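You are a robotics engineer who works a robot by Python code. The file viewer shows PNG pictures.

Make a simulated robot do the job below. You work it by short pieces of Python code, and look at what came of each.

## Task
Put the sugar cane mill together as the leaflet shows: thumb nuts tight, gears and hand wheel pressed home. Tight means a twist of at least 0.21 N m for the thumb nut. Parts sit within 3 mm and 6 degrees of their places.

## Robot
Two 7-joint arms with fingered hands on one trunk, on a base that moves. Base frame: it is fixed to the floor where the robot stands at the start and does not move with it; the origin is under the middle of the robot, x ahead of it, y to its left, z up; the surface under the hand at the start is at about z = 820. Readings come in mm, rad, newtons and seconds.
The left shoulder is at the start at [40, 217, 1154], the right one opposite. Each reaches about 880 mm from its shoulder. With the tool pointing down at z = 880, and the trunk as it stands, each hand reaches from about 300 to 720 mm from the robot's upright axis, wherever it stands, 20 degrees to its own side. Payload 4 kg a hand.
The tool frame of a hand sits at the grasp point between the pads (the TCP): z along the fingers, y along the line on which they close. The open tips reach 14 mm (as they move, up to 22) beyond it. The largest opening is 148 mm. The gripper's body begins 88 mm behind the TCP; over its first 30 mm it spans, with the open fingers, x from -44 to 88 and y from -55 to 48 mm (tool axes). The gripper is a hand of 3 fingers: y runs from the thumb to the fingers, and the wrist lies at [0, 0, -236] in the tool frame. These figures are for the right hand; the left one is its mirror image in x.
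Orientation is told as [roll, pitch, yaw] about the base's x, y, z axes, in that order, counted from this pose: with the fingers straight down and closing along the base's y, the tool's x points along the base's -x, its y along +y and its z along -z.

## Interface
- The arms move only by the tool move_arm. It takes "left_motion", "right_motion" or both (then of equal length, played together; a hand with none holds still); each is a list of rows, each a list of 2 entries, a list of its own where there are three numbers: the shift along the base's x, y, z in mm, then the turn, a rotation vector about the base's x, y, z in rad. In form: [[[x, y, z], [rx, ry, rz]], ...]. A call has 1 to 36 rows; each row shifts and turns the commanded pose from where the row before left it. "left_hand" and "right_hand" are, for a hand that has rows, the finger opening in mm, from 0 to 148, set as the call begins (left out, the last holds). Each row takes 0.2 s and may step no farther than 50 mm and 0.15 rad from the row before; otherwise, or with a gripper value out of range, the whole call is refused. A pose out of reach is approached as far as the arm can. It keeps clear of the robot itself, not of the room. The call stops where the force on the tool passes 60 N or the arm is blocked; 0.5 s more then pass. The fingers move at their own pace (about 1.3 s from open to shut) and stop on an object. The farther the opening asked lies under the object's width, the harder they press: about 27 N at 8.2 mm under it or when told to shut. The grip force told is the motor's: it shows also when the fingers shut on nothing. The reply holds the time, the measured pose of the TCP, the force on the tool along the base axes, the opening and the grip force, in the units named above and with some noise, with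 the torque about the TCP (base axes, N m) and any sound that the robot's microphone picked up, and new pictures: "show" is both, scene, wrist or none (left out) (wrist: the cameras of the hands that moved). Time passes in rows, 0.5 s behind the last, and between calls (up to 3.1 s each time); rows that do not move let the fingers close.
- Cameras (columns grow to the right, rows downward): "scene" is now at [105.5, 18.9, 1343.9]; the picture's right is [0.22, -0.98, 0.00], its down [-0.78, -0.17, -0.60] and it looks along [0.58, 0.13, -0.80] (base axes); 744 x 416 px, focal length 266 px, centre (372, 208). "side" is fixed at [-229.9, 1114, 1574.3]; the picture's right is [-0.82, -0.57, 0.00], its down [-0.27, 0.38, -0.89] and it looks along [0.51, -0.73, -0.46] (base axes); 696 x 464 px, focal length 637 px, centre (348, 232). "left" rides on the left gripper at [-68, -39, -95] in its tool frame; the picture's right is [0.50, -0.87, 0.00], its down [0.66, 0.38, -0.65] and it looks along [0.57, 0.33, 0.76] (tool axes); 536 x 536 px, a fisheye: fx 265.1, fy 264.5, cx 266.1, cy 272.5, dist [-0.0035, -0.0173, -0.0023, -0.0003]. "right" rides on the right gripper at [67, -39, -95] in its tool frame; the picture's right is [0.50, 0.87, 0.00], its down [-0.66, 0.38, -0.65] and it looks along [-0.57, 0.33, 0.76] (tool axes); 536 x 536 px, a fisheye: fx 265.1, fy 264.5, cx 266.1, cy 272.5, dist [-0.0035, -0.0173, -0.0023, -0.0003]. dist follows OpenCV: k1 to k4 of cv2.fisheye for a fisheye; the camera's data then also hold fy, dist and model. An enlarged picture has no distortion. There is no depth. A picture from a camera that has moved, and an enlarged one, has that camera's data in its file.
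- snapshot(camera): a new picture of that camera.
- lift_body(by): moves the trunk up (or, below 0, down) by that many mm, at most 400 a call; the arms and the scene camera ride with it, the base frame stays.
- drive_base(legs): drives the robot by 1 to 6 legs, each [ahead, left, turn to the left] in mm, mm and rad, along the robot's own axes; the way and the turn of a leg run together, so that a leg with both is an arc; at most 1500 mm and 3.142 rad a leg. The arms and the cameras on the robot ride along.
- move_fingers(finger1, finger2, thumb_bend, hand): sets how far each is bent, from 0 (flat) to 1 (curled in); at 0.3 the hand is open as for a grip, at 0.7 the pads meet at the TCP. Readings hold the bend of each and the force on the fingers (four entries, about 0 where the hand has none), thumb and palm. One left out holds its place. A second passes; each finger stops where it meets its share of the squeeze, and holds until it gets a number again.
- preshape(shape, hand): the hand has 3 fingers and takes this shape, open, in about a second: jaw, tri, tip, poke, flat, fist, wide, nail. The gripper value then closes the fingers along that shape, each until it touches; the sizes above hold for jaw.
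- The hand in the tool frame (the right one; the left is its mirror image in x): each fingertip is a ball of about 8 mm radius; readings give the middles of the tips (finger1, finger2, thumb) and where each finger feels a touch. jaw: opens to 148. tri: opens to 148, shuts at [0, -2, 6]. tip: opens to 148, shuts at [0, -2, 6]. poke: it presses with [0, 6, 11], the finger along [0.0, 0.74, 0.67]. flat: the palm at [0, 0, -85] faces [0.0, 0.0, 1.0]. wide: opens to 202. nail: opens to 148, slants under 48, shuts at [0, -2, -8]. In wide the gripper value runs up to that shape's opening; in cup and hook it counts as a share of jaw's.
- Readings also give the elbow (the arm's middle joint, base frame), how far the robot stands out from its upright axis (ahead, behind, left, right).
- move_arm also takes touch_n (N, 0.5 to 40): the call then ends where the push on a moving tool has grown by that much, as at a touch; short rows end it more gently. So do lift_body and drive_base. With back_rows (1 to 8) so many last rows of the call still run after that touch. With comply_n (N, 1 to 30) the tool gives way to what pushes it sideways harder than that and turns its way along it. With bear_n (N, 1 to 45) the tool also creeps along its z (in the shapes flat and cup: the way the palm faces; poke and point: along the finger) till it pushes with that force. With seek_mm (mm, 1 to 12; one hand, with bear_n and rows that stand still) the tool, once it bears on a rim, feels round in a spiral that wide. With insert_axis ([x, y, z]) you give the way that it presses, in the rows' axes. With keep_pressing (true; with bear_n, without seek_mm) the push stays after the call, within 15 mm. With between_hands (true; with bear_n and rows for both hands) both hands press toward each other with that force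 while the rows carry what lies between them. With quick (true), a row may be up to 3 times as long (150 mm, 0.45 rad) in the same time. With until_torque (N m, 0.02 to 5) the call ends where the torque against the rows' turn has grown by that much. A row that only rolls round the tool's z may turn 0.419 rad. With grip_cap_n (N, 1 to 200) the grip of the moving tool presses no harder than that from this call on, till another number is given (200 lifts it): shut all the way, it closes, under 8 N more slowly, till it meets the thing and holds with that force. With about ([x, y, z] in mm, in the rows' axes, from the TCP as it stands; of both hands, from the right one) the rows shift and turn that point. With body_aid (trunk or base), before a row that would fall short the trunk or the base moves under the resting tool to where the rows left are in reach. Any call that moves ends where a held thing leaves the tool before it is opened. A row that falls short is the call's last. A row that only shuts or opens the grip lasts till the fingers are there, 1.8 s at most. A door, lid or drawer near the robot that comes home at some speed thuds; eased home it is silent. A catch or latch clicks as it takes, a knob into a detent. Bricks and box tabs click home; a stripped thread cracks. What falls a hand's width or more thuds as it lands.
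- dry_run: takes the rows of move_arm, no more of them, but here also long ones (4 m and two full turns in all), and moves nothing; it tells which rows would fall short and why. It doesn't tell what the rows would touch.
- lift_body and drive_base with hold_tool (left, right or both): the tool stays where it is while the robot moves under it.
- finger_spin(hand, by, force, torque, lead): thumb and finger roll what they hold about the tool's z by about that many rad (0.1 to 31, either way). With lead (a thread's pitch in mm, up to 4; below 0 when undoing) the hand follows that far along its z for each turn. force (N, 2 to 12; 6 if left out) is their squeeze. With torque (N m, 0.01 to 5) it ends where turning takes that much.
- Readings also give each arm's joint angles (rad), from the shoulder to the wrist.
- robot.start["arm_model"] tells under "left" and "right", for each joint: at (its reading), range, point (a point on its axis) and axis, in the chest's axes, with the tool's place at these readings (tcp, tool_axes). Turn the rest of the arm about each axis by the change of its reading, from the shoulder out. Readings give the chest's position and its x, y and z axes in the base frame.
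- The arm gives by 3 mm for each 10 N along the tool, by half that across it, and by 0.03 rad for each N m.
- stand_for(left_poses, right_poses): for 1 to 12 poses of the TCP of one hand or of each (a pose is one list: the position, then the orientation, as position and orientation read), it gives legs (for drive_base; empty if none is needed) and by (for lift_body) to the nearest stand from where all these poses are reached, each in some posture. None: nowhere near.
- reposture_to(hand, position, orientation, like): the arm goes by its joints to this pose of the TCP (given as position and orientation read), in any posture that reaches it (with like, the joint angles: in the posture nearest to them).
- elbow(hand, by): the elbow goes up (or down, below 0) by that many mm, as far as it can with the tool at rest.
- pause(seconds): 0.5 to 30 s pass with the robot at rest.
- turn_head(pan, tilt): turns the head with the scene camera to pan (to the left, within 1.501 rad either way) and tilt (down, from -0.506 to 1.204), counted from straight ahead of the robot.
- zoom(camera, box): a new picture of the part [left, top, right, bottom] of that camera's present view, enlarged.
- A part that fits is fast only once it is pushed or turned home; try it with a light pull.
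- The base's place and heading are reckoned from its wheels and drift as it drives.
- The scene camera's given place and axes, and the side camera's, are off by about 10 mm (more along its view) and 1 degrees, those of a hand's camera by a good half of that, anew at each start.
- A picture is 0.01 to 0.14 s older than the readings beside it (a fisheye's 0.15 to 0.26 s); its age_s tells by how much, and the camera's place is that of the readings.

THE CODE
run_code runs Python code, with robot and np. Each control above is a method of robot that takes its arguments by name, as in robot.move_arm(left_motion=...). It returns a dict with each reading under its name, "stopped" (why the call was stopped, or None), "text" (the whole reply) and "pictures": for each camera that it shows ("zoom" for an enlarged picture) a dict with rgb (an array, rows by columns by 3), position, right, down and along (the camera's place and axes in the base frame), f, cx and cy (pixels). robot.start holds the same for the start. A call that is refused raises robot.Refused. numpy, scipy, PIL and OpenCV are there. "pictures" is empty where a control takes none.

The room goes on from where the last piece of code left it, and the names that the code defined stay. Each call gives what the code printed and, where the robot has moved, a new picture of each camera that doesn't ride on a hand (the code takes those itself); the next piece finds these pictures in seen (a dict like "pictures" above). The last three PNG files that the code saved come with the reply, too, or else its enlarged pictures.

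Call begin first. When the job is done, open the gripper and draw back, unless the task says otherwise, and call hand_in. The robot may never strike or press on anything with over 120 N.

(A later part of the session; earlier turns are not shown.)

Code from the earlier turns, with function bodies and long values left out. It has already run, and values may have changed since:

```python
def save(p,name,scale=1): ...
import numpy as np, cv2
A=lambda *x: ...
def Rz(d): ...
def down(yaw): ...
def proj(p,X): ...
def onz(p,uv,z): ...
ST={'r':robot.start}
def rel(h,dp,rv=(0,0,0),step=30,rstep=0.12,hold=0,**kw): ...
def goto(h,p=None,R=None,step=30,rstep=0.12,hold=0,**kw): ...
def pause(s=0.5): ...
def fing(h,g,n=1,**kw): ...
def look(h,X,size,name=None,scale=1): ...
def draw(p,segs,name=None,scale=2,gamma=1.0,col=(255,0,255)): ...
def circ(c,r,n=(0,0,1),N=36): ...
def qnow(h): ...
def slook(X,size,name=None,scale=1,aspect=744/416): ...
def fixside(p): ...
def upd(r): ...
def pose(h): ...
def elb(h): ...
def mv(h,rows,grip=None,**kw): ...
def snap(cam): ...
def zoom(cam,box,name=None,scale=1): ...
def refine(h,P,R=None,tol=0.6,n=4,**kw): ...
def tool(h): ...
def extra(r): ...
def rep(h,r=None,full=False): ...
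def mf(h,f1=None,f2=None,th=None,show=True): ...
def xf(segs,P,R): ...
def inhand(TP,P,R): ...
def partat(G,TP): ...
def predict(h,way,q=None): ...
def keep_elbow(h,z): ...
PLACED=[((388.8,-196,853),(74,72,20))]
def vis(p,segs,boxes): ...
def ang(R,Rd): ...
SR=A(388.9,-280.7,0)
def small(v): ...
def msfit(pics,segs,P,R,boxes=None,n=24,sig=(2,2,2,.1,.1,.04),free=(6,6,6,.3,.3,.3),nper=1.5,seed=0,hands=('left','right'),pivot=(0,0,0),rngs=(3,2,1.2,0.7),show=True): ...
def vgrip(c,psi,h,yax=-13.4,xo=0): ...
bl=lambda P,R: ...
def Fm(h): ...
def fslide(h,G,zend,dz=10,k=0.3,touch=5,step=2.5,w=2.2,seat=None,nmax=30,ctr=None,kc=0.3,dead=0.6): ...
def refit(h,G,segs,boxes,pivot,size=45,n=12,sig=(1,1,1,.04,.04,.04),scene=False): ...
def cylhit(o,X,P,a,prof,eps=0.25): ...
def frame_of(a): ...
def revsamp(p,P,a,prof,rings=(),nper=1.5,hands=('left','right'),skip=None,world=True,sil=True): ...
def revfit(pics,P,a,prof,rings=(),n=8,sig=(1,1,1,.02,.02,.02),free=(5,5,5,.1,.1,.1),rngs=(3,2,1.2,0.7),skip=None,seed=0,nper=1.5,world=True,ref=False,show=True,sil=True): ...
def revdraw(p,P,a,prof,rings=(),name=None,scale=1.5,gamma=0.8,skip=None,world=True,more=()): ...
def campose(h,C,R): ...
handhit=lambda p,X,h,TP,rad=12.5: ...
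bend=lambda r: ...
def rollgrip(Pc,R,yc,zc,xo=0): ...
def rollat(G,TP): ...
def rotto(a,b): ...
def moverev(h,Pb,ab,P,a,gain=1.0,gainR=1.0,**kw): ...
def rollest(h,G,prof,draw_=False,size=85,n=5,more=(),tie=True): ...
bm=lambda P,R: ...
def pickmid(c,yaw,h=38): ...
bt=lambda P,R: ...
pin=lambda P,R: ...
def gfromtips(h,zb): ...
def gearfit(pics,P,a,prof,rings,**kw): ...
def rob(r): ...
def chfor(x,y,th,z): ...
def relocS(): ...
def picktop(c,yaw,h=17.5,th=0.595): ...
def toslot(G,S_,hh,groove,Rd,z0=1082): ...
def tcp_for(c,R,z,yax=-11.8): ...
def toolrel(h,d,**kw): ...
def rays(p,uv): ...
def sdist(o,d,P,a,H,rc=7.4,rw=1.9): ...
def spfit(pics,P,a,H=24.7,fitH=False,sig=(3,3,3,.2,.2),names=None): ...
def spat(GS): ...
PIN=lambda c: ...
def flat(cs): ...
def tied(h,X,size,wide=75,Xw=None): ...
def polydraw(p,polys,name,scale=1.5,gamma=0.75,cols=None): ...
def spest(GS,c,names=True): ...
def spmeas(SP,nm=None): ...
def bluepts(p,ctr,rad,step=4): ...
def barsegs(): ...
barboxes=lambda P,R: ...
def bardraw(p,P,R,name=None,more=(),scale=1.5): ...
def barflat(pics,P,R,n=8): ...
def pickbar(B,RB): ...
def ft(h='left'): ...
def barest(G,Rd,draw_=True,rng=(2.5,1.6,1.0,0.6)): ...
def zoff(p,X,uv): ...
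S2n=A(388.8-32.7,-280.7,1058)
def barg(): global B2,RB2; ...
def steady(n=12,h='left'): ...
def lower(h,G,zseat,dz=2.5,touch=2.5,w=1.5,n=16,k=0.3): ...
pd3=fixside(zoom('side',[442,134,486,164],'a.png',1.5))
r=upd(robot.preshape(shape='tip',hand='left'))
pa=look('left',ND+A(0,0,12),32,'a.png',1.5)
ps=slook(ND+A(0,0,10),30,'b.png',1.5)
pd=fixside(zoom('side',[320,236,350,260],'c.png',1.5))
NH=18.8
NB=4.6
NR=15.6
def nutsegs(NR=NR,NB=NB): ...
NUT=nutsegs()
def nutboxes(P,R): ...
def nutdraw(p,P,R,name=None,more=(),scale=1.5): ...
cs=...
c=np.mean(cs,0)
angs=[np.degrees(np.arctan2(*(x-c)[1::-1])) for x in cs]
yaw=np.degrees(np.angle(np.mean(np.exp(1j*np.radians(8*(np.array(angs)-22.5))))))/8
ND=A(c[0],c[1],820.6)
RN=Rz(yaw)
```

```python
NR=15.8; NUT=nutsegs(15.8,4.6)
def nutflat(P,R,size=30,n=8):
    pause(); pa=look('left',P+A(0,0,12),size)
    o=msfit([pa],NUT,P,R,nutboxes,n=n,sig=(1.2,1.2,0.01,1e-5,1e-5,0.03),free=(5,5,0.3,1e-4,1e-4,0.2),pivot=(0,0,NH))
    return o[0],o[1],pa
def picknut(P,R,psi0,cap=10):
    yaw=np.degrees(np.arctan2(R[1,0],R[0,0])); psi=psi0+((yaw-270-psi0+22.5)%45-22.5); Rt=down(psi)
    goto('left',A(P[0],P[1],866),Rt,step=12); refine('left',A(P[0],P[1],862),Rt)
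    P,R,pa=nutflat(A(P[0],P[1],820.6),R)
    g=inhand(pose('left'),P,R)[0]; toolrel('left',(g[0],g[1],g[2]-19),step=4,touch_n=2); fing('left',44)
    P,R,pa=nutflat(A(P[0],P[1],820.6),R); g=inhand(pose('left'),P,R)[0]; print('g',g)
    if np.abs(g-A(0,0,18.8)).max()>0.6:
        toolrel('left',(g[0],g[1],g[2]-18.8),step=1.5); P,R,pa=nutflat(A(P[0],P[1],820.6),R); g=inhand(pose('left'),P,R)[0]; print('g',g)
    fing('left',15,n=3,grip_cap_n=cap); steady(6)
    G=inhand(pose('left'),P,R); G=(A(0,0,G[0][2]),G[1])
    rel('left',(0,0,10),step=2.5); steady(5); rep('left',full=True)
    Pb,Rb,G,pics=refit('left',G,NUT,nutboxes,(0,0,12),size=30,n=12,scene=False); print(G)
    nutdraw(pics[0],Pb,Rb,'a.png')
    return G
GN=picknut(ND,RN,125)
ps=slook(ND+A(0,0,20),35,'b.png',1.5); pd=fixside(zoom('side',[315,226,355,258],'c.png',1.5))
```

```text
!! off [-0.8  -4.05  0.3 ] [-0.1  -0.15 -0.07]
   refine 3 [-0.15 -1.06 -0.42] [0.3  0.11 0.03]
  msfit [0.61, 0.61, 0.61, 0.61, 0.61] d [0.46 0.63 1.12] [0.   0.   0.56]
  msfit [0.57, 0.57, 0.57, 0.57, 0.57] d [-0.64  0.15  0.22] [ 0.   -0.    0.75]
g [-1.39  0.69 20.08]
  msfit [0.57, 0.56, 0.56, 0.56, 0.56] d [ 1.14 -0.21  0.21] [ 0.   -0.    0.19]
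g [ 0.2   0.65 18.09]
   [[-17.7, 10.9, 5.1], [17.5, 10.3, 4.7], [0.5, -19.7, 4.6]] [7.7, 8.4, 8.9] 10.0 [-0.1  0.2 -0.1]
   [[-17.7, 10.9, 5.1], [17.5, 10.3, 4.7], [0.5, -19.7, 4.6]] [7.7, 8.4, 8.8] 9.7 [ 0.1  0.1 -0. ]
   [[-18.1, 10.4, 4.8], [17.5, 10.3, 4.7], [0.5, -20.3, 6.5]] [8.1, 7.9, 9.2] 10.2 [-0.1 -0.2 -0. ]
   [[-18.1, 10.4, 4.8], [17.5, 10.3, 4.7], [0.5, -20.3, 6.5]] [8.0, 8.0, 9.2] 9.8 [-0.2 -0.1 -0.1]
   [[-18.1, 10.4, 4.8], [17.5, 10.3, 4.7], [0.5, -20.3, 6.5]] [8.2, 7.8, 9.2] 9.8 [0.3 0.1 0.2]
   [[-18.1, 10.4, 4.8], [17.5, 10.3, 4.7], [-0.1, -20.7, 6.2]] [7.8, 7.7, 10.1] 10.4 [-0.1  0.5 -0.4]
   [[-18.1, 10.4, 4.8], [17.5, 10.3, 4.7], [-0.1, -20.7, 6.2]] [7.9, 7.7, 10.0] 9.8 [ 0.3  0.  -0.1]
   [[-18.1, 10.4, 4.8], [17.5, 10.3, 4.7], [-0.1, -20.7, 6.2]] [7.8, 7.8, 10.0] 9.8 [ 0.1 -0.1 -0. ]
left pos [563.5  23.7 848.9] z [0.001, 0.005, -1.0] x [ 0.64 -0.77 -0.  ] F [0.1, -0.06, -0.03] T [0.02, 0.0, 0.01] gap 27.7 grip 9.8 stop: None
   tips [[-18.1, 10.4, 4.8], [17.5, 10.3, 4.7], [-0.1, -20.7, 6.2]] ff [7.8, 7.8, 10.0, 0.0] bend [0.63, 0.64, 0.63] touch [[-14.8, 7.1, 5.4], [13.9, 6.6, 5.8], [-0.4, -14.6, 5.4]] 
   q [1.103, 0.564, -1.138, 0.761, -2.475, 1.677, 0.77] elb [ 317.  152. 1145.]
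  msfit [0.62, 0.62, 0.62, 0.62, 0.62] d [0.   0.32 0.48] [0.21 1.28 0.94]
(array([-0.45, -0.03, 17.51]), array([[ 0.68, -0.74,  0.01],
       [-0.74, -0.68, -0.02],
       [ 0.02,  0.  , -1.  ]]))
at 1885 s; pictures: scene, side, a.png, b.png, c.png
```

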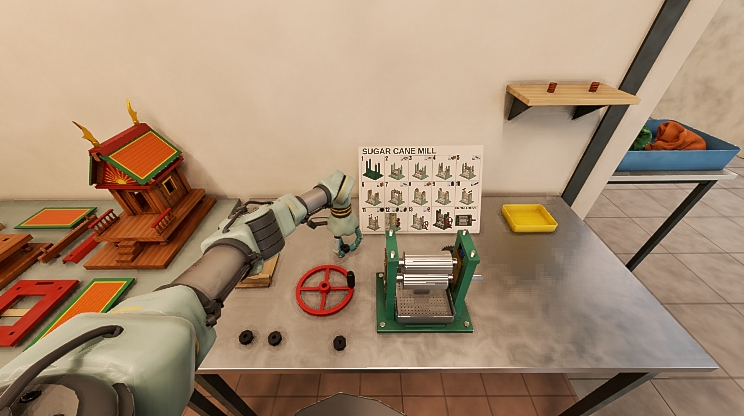

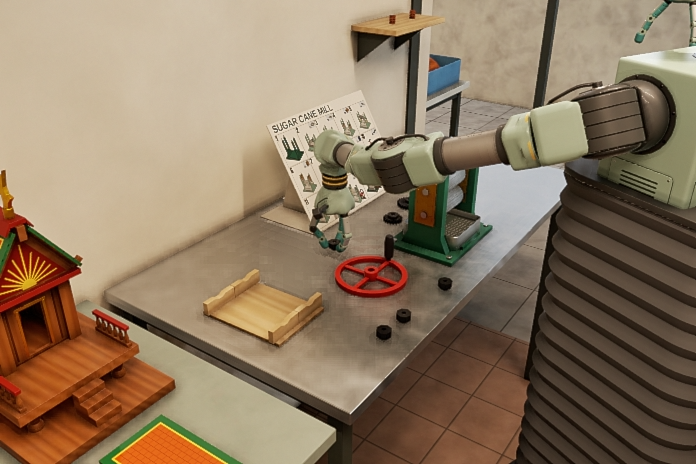

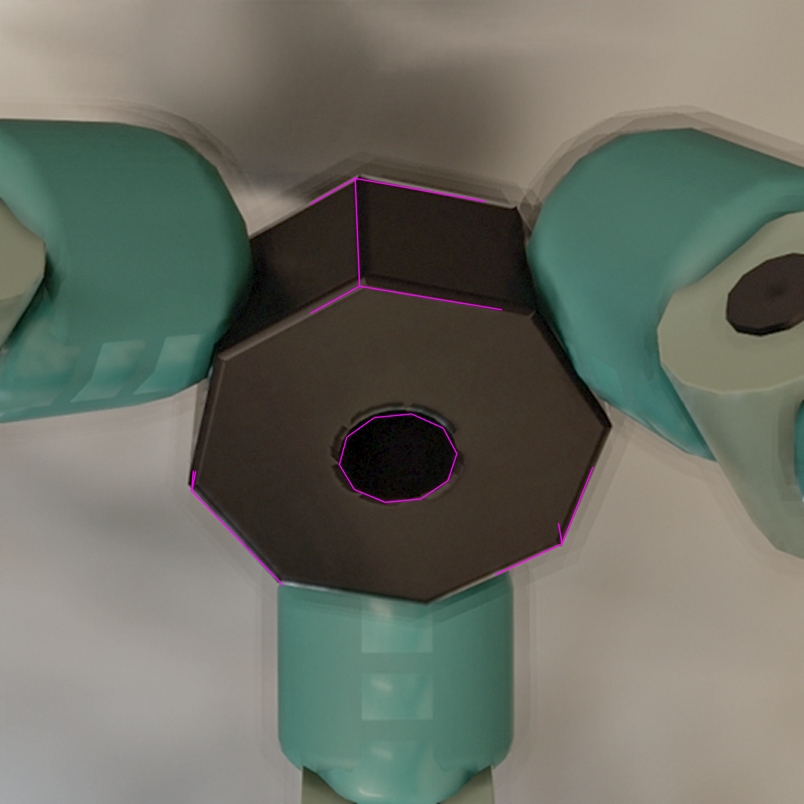

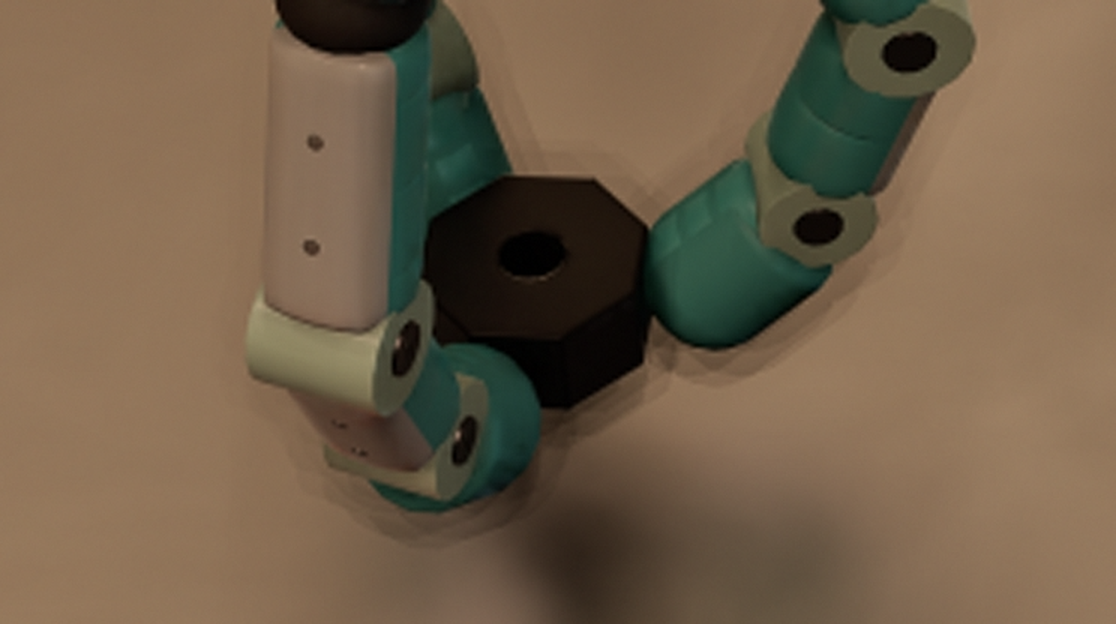

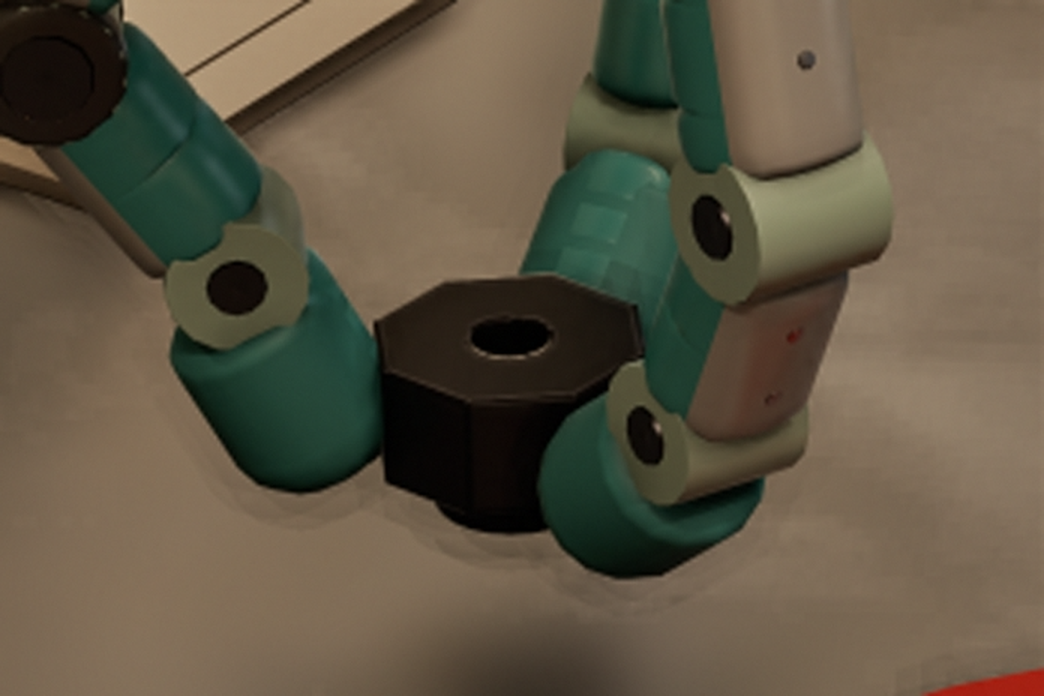

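```python
STUD={'LN':A(388.8-32.7,-111.3-0.05,0),'LF':A(388.8+32.7,-111.3+0.05,0),'RN':A(388.95-32.7,-280.7-0.05,0),'RF':A(388.95+32.7,-280.7+0.05,0)}
rel('left',(0,0,130),step=18); goto('left',A(500,10,1110),down(150),step=20,rstep=0.1); print(qnow('left'),elb('left'))
if elb('left')[2]<1250: keep_elbow('left',1290)
print(qnow('left'),elb('left')); ft()
s_=STUD['LF']
predict('left',[(s_+A(0,0,1110),down(180)),(s_+A(0,0,1076),down(180)),(s_+A(0,0,1070),down(90)),(s_+A(0,0,1070),down(0)),(s_+A(0,0,1070),down(-90))])
def nutest(G,S_,draw_=True,rng=(2.0,1.4,1.0,0.6)):
    pause(); Pb,Rb=partat(G,tool('left'))
    pn=tied('left',Pb+A(0,0,8),30,wide=85,Xw=A(388.8,S_[1],1000)); ps=tied('scene',Pb+A(0,0,4),32,wide=70,Xw=A(388.8,S_[1],990))
    Pb=Pb+pn['shift']
    o=msfit([pn,ps],NUT,Pb,Rb,nutboxes,n=8,sig=(0.7,0.7,0.7,0.02,0.02,0.02),free=(2,2,2,0.04,0.04,0.05),pivot=(0,0,12))
    print('  nut pred',Pb.round(2),'fit',o[0].round(2),'axis',o[1][:,2].round(3).tolist(),' err',(o[0]-S_)[:2].round(2))
    if draw_:
        st=[circ(S_+A(0,0,1058),3.2),circ(S_+A(0,0,1046),4.0),circ(o[0],9,o[1][:,2])]
        nutdraw(pn,o[0],o[1],'a.png',more=st); nutdraw(ps,o[0],o[1],'b.png',more=st)
    return o[0],o[1],Pb
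goto('left',s_+A(0,0,1105),down(180),step=15,rstep=0.1); refine('left',s_+A(0,0,1090),down(180))
Pn,Rn,Pp=nutest(GN,s_); rep('left',full=True)
```

```text
[ 1.57  0.81 -1.31  1.4  -2.47  2.31  1.22] [ 327.62  227.74 1279.9 ]
[ 1.57  0.81 -1.31  1.4  -2.47  2.31  1.22] [ 327.62  227.74 1279.9 ]
   [[-18.3, 8.8, 4.8], [17.7, 9.2, 7.0], [-0.1, -20.7, 6.2]] [7.5, 8.4, 10.5] 10.3 [0.5 0.7 0. ]
   -> [ 422. -111. 1110.] q [ 1.48  0.57 -1.17  1.55 -2.62  2.48  1.99] elb [ 344.  141. 1254.] err 0.000 (133, 'palm', 'mill')
   -> [ 422. -111. 1076.] q [ 1.4   0.58 -1.15  1.58 -2.65  2.43  2.02] elb [ 341.  143. 1228.] err 0.001 (99, 'palm', 'mill')
   -> [ 422. -111. 1070.] q [ 1.54  0.62 -1.41  1.58 -2.33  2.13  0.66] elb [ 343.  154. 1266.] err 0.000 (93, 'palm', 'mill')
   -> [ 422. -111. 1070.] q [ 1.67  0.62 -1.62  1.58 -2.11  1.92 -0.8 ] elb [ 341.  156. 1302.] err 0.000 (93, 'palm', 'mill')
   -> [ 422. -111. 1070.] q [ 1.78  0.61 -1.8   1.58 -1.95  1.77 -2.31] elb [ 338.  154. 1330.] err 0.000 (93, 'palm', 'mill')
   refine 3 [-0.14  0.3   0.44] [0.14 0.22 0.01]
  edgefit d [0.16 1.6  1.36] [ 0.02 -0.16 -0.12] n 117 of 139 inl 107 med 0.18
  edgefit d [-1.42  1.5   0.39] [-0.03 -0.02 -0.03] n 115 of 214 inl 81 med 0.41
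  msfit [0.42, 0.42, 0.41, 0.41, 0.41] d [-0.53  0.71 -0.01] [ 0.26 -2.15 -3.39]
  nut pred [ 421.37 -113.18 1070.75] fit [ 421.28 -112.42 1070.74] axis [-0.027, 0.017, 0.999]  err [-0.22 -1.17]
left pos [ 421.6 -111.9 1089.5] z [0.005, -0.002, -1.0] x [1. 0. 0.] F [-0.14, 0.23, 0.21] T [-0.01, 0.0, -0.01] gap 27.9 grip 10.3 stop: None
   tips [[-18.7, 8.7, 4.9], [18.2, 8.6, 5.1], [-0.1, -21.0, 5.4]] ff [6.8, 8.0, 10.9, 0.0] bend [0.63, 0.64, 0.62] touch [[-14.8, 5.4, 5.3], [13.1, 5.4, 5.1], [0.0, -16.4, 5.4]] 
   q [1.475, 0.606, -1.262, 1.595, -2.489, 2.295, 2.135] elb [ 342.  152. 1261.]
at 1898 s; pictures: scene, side, a.png, b.png
```

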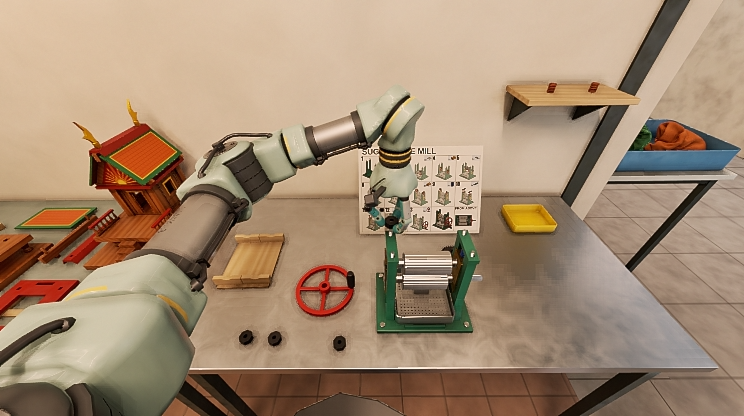

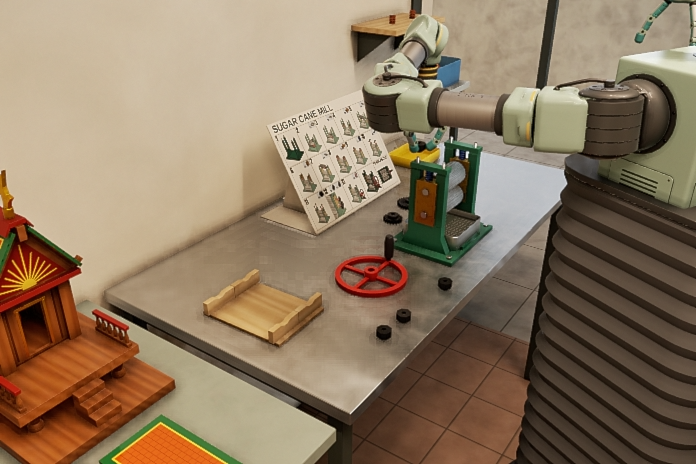

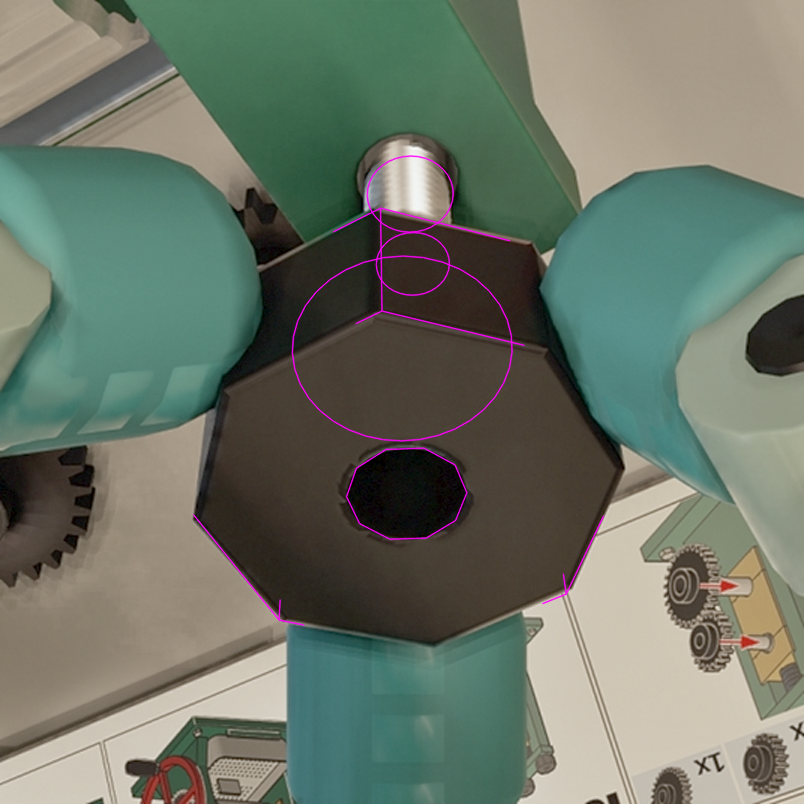

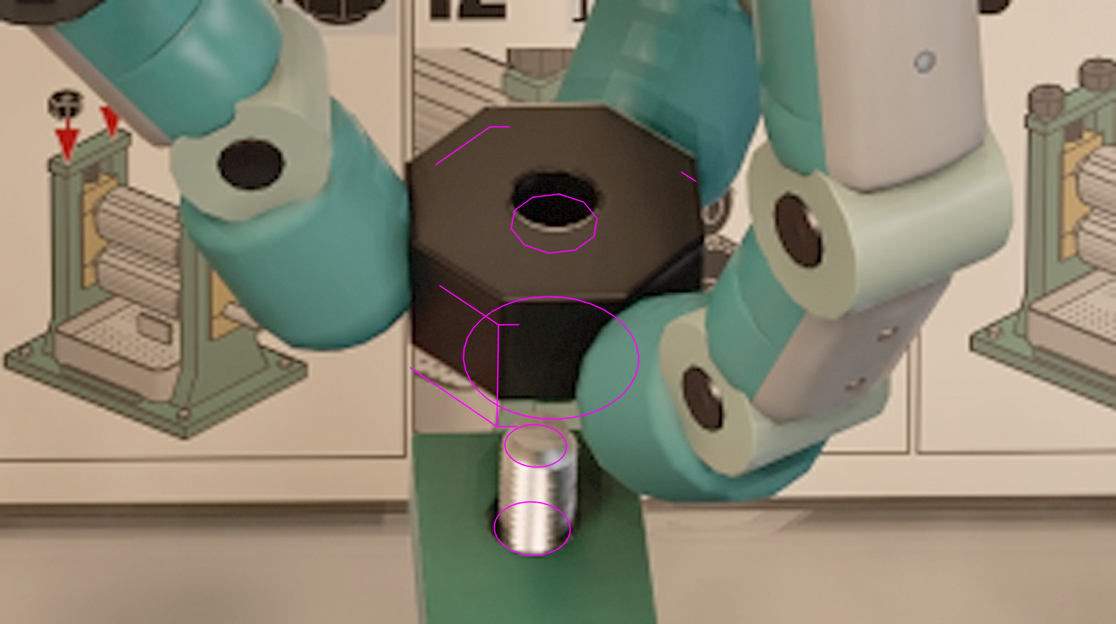

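```python
def studsil(p,S_,z0=1046.3,z1=1055.5,r=3.9):
    v=(S_+A(0,0,1050)-np.array(p['position'])); v[2]=0; v/=np.linalg.norm(v); n=A(v[1],-v[0],0)
    return [np.array([S_+s*r*n+A(0,0,z0),S_+s*r*n+A(0,0,z1)]) for s in(-1,1)],n
def shifted(p,d):
    q=dict(p); q['position']=np.array(p['position'])+d; return q
def sidelook(X,size):
    base_=fixside(snap('side')) if 'SIDEREF' not in globals() else SIDEREF
    u=np.array(proj(base_,X)).ravel(); dist=np.linalg.norm(X-np.array(base_['position'])); hw=size/dist*637
    return fixside(zoom('side',[int(round(u[0]-hw*1.5)),int(round(u[1]-hw)),int(round(u[0]+hw*1.5)),int(round(u[1]+hw))]))
SIDEREF=fixside(snap('side'))
def nutrel(G,S_,show=True):
    pause(); Pb,Rb=partat(G,tool('left')); X=S_+A(0,0,1062)
    pics=[look('left',X,30),slook(X,30),sidelook(X,28)]; out=[]; ims=[]
    for p in pics:
        # nut: shift in the picture plane
        o=msfit([p],NUT,Pb,Rb,nutboxes,n=14,sig=(1.5,1.5,1.5,1e-5,1e-5,0.02),free=(2.5,2.5,2.5,1e-3,1e-3,0.06),pivot=(0,0,12),hands=() if p['cam']!='left' else ('left',),show=False)
        sil,n=studsil(p,S_)
        segs=list(vis(p,xf(NUT,o[0],o[1]),nutboxes(o[0],o[1]))) if p['cam']=='left' else xf([s for s in NUT if s[0][2]==NH and s[1][2]==NH],o[0],o[1])
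        ax=np.array([o[0]+A(0,0,18.8),o[0]+A(0,0,-20)])
        im=polydraw(p,[np.array(s) for s in segs]+[ax]+[np.array([o[0]+s*3.9*n+A(0,0,-2),o[0]+s*3.9*n+A(0,0,-18)]) for s in(-1,1)],None,scale=1.5,gamma=0.7,cols=[(255,0,255)]*len(segs)+[(255,255,0)]+[(255,0,0)]*2)
        u=np.array(proj(p,X)).ravel(); u2=np.array(proj(p,X+n)).ravel()
        print('  ',p['cam'],'n',n[:2].round(2),'px/mm',round(1.5*np.linalg.norm(u2-u),1),'nut',o[0].round(1)); ims.append(im); out.append((p,o[0],n))
    from PIL import Image
    for im,nm in zip(ims,'abc'): Image.fromarray(im).save(nm+'.png')
    return out
rel('left',(-0.2,1.1,-12),step=3,touch_n=1.5)
out=nutrel(GN,s_); rep('left')
```

```text
left n [-0.49 -0.87] px/mm 12.7 nut [ 420.2 -109.  1061.3]
   scene n [-0.09 -1.  ] px/mm 10.4 nut [ 417.7 -108.9 1064. ]
   side n [-0.88 -0.47] px/mm 10.5 nut [ 422.4 -111.6 1059.3]
left pos [ 421.8 -109.6 1077.3] z [0.005, -0.002, -1.0] x [1. 0. 0.] F [0.28, 0.08, -0.25] T [-0.02, -0.03, 0.0] gap 27.9 grip 10.2 stop: None
at 1900 s; pictures: scene, side, a.png, b.png, c.png
```

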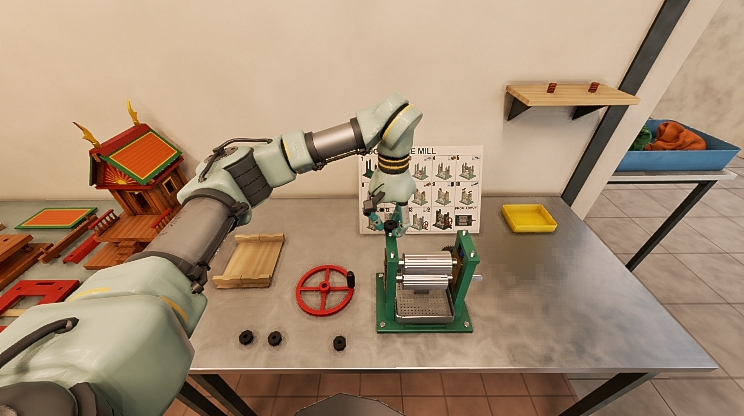

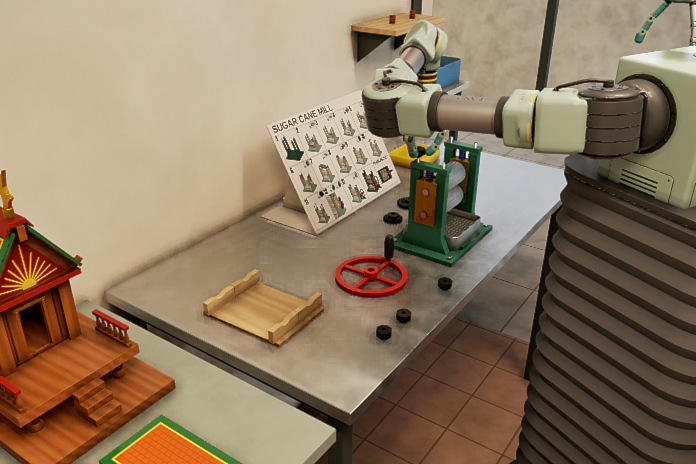

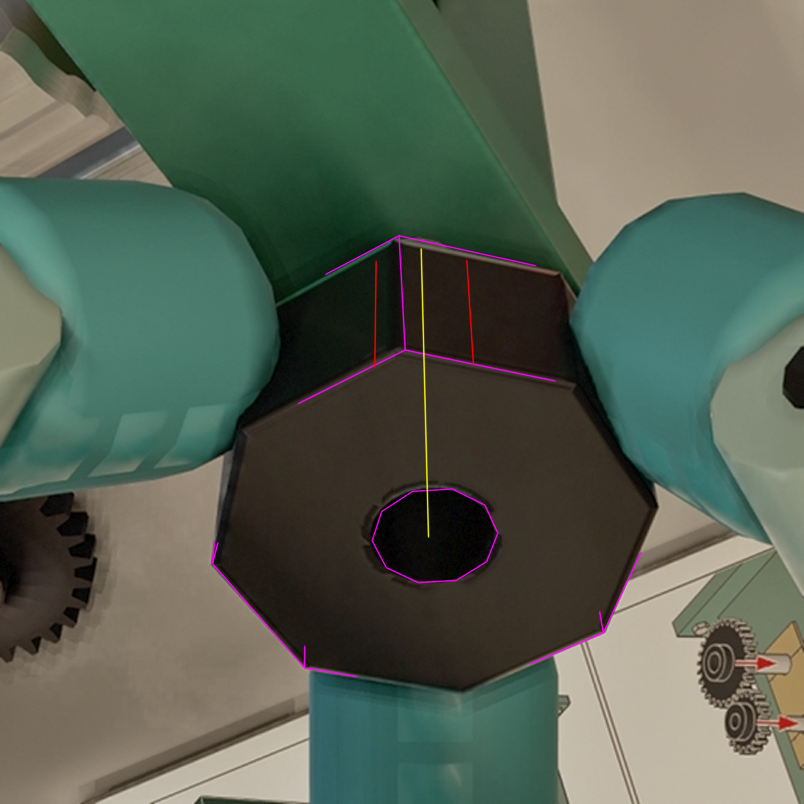

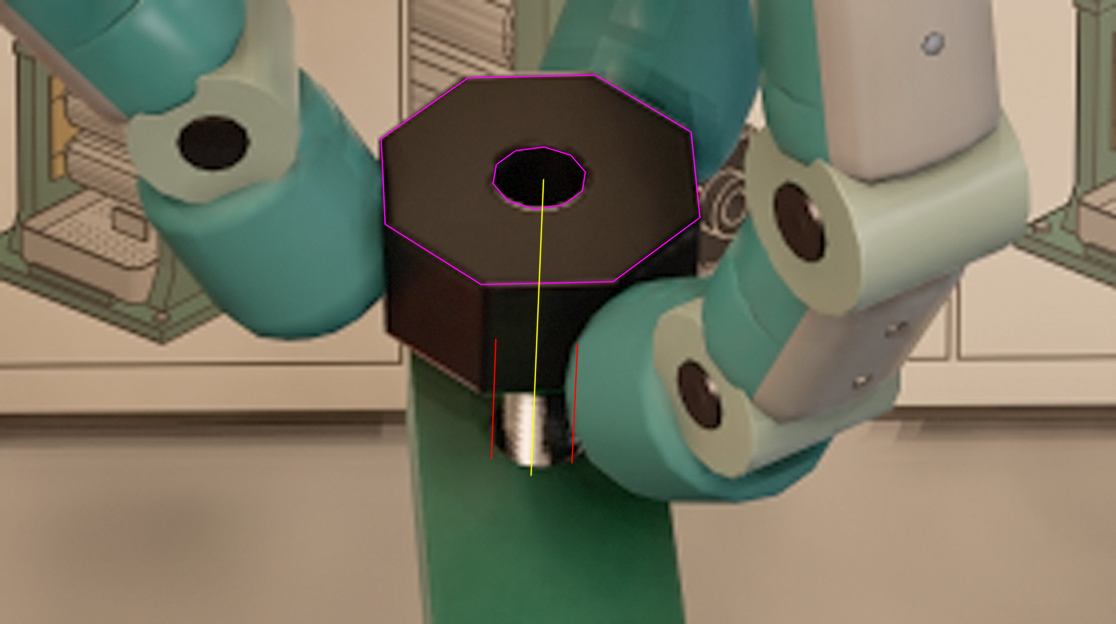

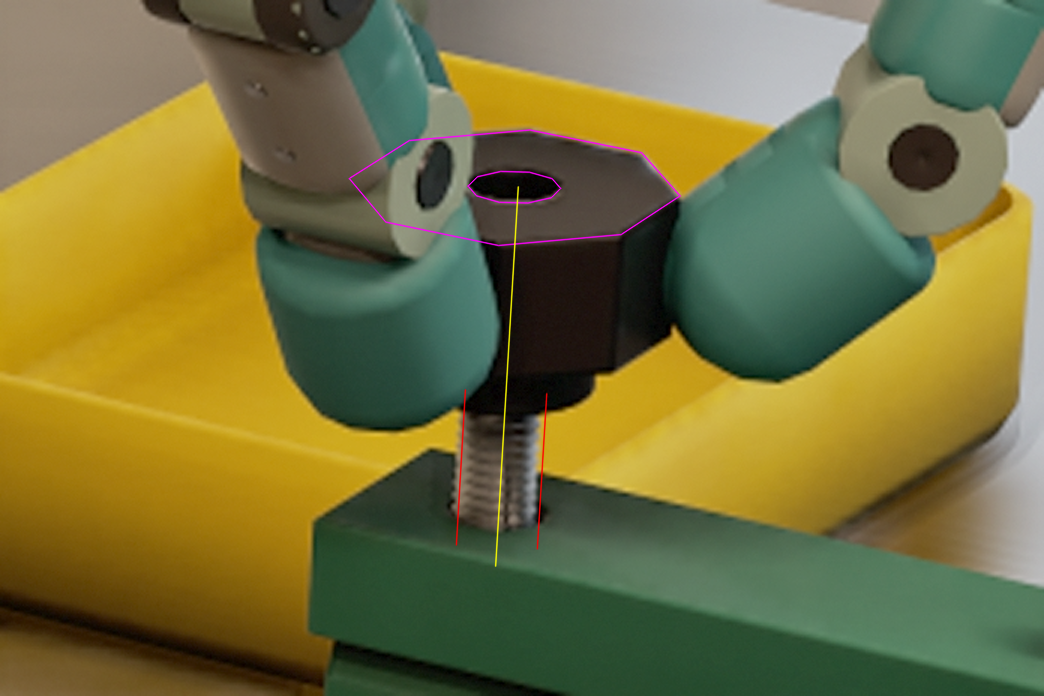

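```python
rel('left',(0.3,0,0))
for i in range(9):
    r=rel('left',(0,0,-1.0),step=0.5,touch_n=2); pause(); P=pose('left')[0]; F=Fm('left'); print(P.round(1),F.round(1),[ST['r']['left_finger forces'][j] for j in(0,1,4)],bool(r['stopped']))
    if F[2]>1.2: break
pd=sidelook(s_+A(0,0,1060),28); save(pd,'c.png',1.5)
```

```text
[ 419.7 -110.6 1077.8] [ 0.2 -0.  -0.2] [7.0, 8.4, 10.9] False
[ 420.9 -111.  1075.8] [ 0.3  0.1 -0.4] [7.0, 8.4, 10.9] False
[ 423.  -110.6 1074.4] [ 1.  -0.1 -0.3] [7.0, 8.8, 10.8] False
[ 420.8 -111.2 1073.8] [2.1 0.  0.6] [6.5, 9.0, 11.2] False
[ 422.  -111.5 1073. ] [ 2.3 -0.6  0.7] [7.3, 8.6, 10.7] False
[ 421.1 -110.7 1072.4] [ 2.  -1.2  0.5] [7.6, 8.5, 10.3] False
[ 421.9 -110.4 1070.9] [ 1.3 -2.2 -0.2] [7.8, 8.4, 9.7] False
[ 421.9 -110.4 1070.6] [ 0.9 -2.2  0.3] [7.9, 8.5, 9.8] False
   >> stopped in row 2 (left hand): the force on the tool changed by as much as was asked; the commanded pose now lies on the row's line, as far along as the tool got
[ 421.3 -110.  1069.6] [ 0.9 -2.4 -0.7] [7.9, 8.2, 9.8] True
at 1913 s; pictures: scene, side, c.png
```

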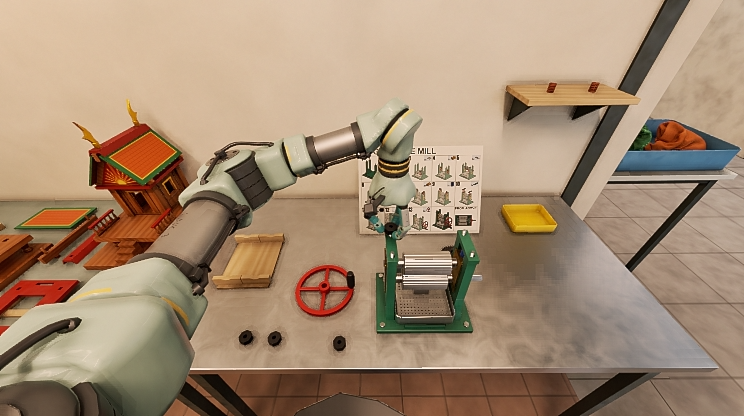

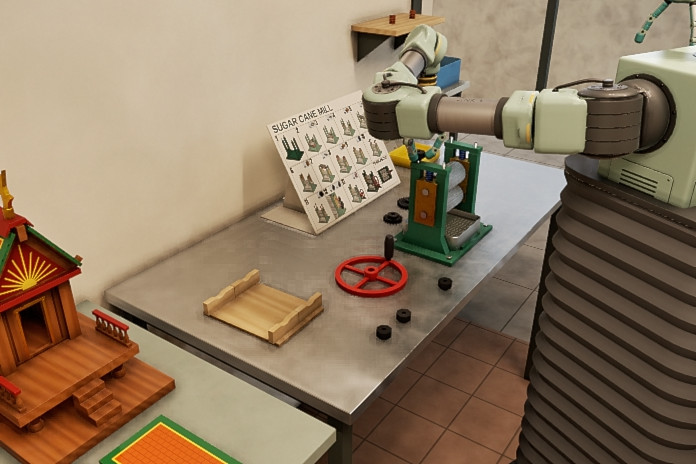

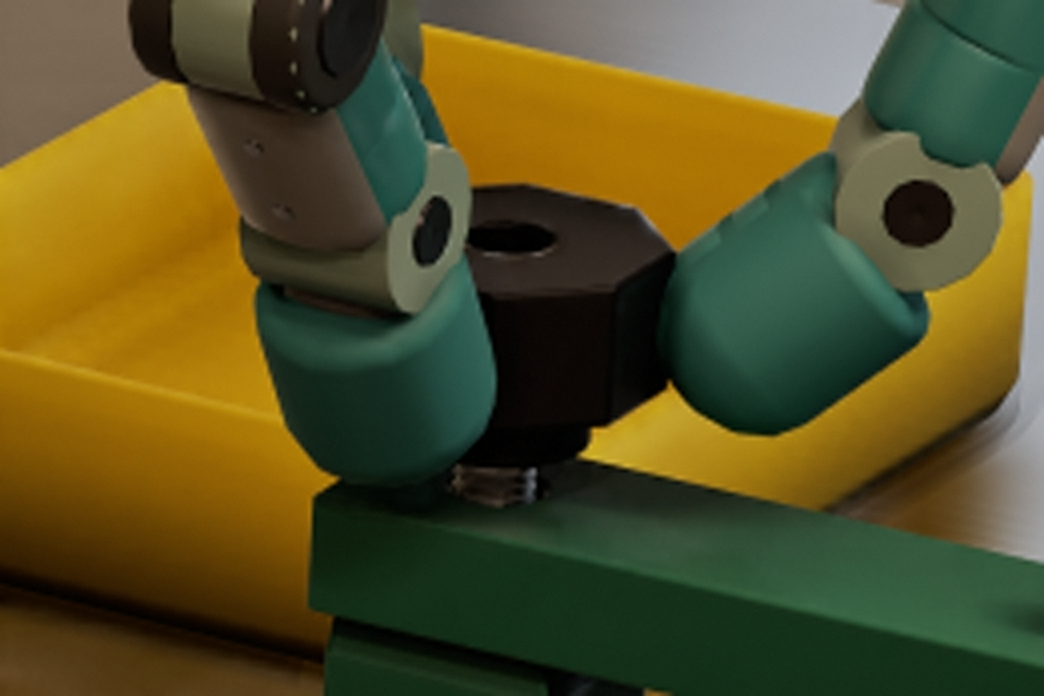

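```python
def line(h='left'):
    r=ST['r']; P,R=pose(h); print('  ',P.round(1),'psi',round(np.degrees(np.arctan2(-R[1,0],-R[0,0])),0),'F',Fm(h).round(1),'T',r[h+'_torque'],[r[h+'_finger forces'][j] for j in(0,1,4)],'q7',r[h+'_joint angles'][6],r['stopped'] or '', r.get('sound') or '')
rel('left',(0.3,-0.7,0)); pause(); line()
r=mv('left',[[A(0,0,0),A(0,0,0)]]*6,bear_n=3); line(); print(r['text'][:300])
for i in range(3):
    r=mv('left',[[A(0,0,0),A(0,0,-0.2)]]*7,bear_n=3,until_torque=0.15); line()
    if r['stopped']: break
pause(); line()
print([k for k in r.keys()])
pd=sidelook(s_+A(0,0,1060),28); save(pd,'c.png',1.5)
```

```text
[ 421.1 -110.  1069.5] psi -180.0 F [ 2.8 -1.9 -0.2] T [0.02, 0.01, -0.03] [7.3, 8.7, 9.9] q7 2.155  
   [ 421.1 -110.  1069.2] psi -180.0 F [ 3.1 -1.9  2.8] T [0.04, -0.04, -0.02] [7.1, 9.2, 10.6] q7 2.155  
t: 1914.9
left_position: [422.3, -112.8, 1069.2]
left_orientation: [0.002, 0.007, 3.137]
left_force: [2.8, -1.6, 2.2]
left_mean force: [3.08, -1.88, 2.79]
left_torque: [0.04, -0.04, -0.02]
left_finger_gap: 28.5
left_grip_force: 9.9
left_shape: tip
left_bend: [0.64, 0.63, 0.62]
left_finger forces: [7
   [ 421.4 -110.3 1068.5] psi 100.0 F [ 1.4 -1.3  2.6] T [0.02, -0.01, 0.02] [6.9, 8.3, 10.9] q7 0.902  
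   [ 420.  -109.8 1067.9] psi 20.0 F [1.  2.7 1.2] T [-0.01, -0.03, 0.03] [8.0, 8.2, 9.5] q7 -0.408  
   [ 422.1 -109.7 1068.6] psi -61.0 F [3.1 1.1 3.7] T [-0.02, -0.01, 0.04] [7.9, 9.4, 9.4] q7 -1.761  
   [ 422.2 -109.7 1068.6] psi -61.0 F [3.7 1.6 2.6] T [0.02, 0.02, 0.04] [7.8, 9.6, 9.4] q7 -1.763  
['stopped', 'text', 't', 'left_position', 'left_orientation', 'left_force', 'left_torque', 'left_finger_gap', 'left_grip_force', 'left_shape', 'left_bend', 'left_finger forces', 'left_fingertips', 'left_touch', 'left_joint angles', 'left_elbow', 'right_position', 'right_orientation', 'right_force', 'right_torque', 'right_finger_gap', 'right_grip_force', 'right_shape', 'right_bend', 'right_finger forces', 'right_fingertips', 'right_joint angles', 'right_elbow', "left joints allow a turn about the tool's z of", 'trunk travel left (down, up)', 'robot x, y, heading', 'stands out', 'chest position', 'chest axes', 'head pan, tilt', 'stops so far', 'pictures']
at 1921 s; pictures: scene, side, c.png
```

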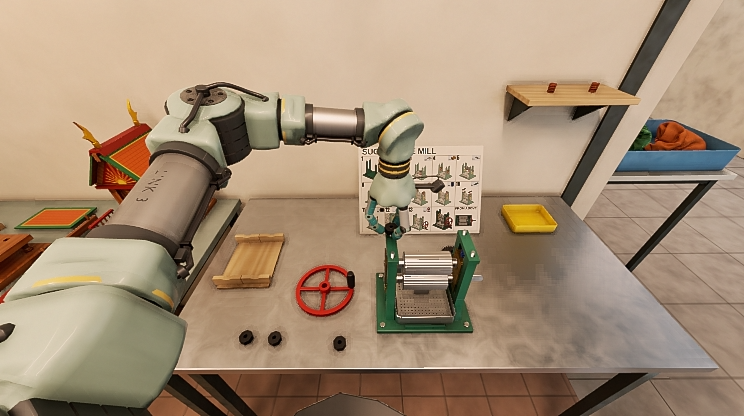

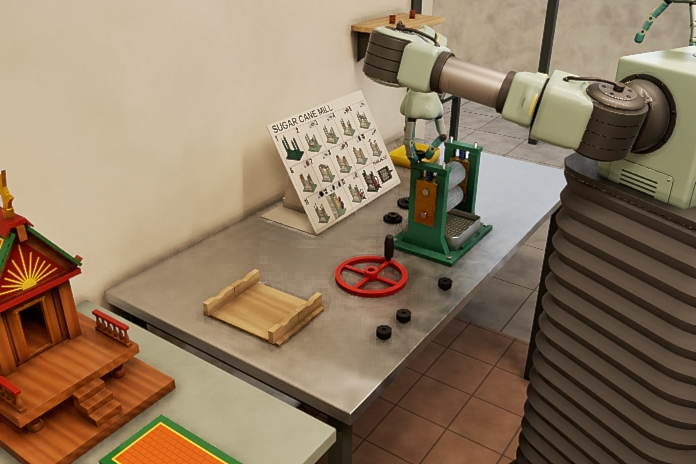

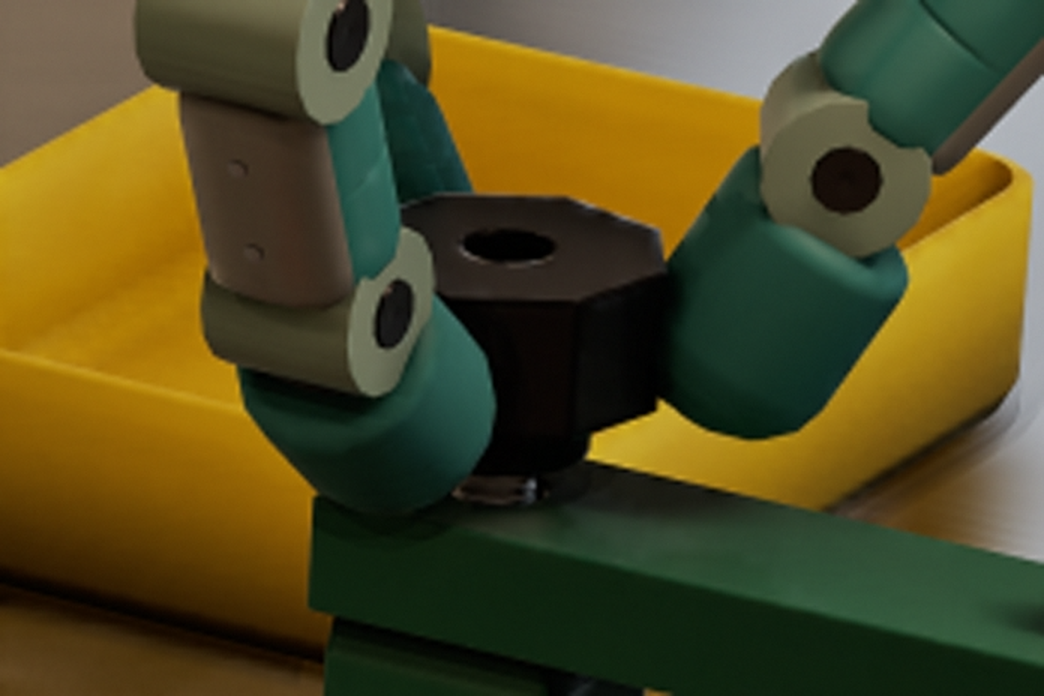

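```python
def psinow(h='left'):
    R=pose(h)[1]; return np.degrees(np.arctan2(-R[1,0],-R[0,0]))
def turn(deg,rate=0.25,h='left',**kw):
    n=int(np.ceil(abs(np.radians(deg))/rate)); r=None
    while n>0:
        k=min(n,36); r=mv(h,[[A(0,0,0),A(0,0,np.radians(deg)/int(np.ceil(abs(np.radians(deg))/rate)))]]*k,**kw); n-=k
        if r['stopped']: break
    return r
def relieve(h='left',k=0.22,dead=1.3,n=2):
    for i in range(n):
        F=Fm(h); d=A(*[k*f if abs(f)>dead else 0 for f in F[:2]],0)
        if np.abs(d).max()==0: break
        rel(h,np.clip(d,-1.2,1.2)); pause()
def stroke(back=270,up=0.0,cap=10,ut=0.13):
    fing('left',44,n=1)
    if up: rel('left',(0,0,up))
    turn(back,rate=0.4)
    fing('left',15,n=2,grip_cap_n=cap); pause(); relieve(); line()
    r=turn(-270,rate=0.22,bear_n=2,until_torque=ut); line()
    return r
relieve(); turn(-29,bear_n=2,until_torque=0.13); line()
for i in range(4):
    r=stroke(up=0.9 if i<2 else 0.3)
    if r['stopped']: break
pause(); line()
pd=sidelook(s_+A(0,0,1060),28); save(pd,'c.png',1.5)
```

```text
[ 422.5 -109.5 1068.6] psi -90.0 F [ 1.2 -0.3  0.9] T [0.0, 0.01, 0.0] [7.5, 8.6, 10.5] q7 -2.257  
   [ 421.8 -110.9 1068.5] psi -179.0 F [ 0.3 -0.3  0. ] T [0.02, 0.01, -0.01] [6.3, 7.4, 7.9] q7 2.229  
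   [ 422.  -109.9 1067.6] psi -90.0 F [ 3.6 -0.6  1.4] T [-0.02, -0.04, 0.02] [8.0, 8.3, 8.0] q7 -2.253  
   [ 421.6 -109.9 1065.3] psi -179.0 F [-0.3 -0.3  0. ] T [-0.01, -0.01, 0.03] [8.0, 8.0, 9.6] q7 2.265  
   [ 422.9 -110.7 1063.5] psi -90.0 F [ 2.2 -0.1  2.2] T [0.0, 0.03, 0.04] [9.0, 9.0, 9.9] q7 -2.251  
   [ 420.4 -110.5 1062.6] psi -180.0 F [-0.4 -1.1  0.3] T [0.01, -0.01, 0.01] [7.4, 8.2, 7.1] q7 2.293  
   >> stopped in row 21 (left hand): the torque grew by the amount asked; the commanded pose is now the measured one
   [ 423.2 -112.6 1061.3] psi -54.0 F [ 0.1 -5.  -0.1] T [-0.01, 0.0, 0.04] [8.0, 7.7, 8.2] q7 -1.634 stopped in row 21 (left hand): the torque grew by the amount asked; the commanded pose is now the measured one 
   [ 423.3 -113.  1061.3] psi -55.0 F [-0.2 -3.2  1.1] T [-0.04, 0.01, -0.06] [8.4, 9.3, 8.6] q7 -1.637
at 1962 s; pictures: scene, side, c.png
```

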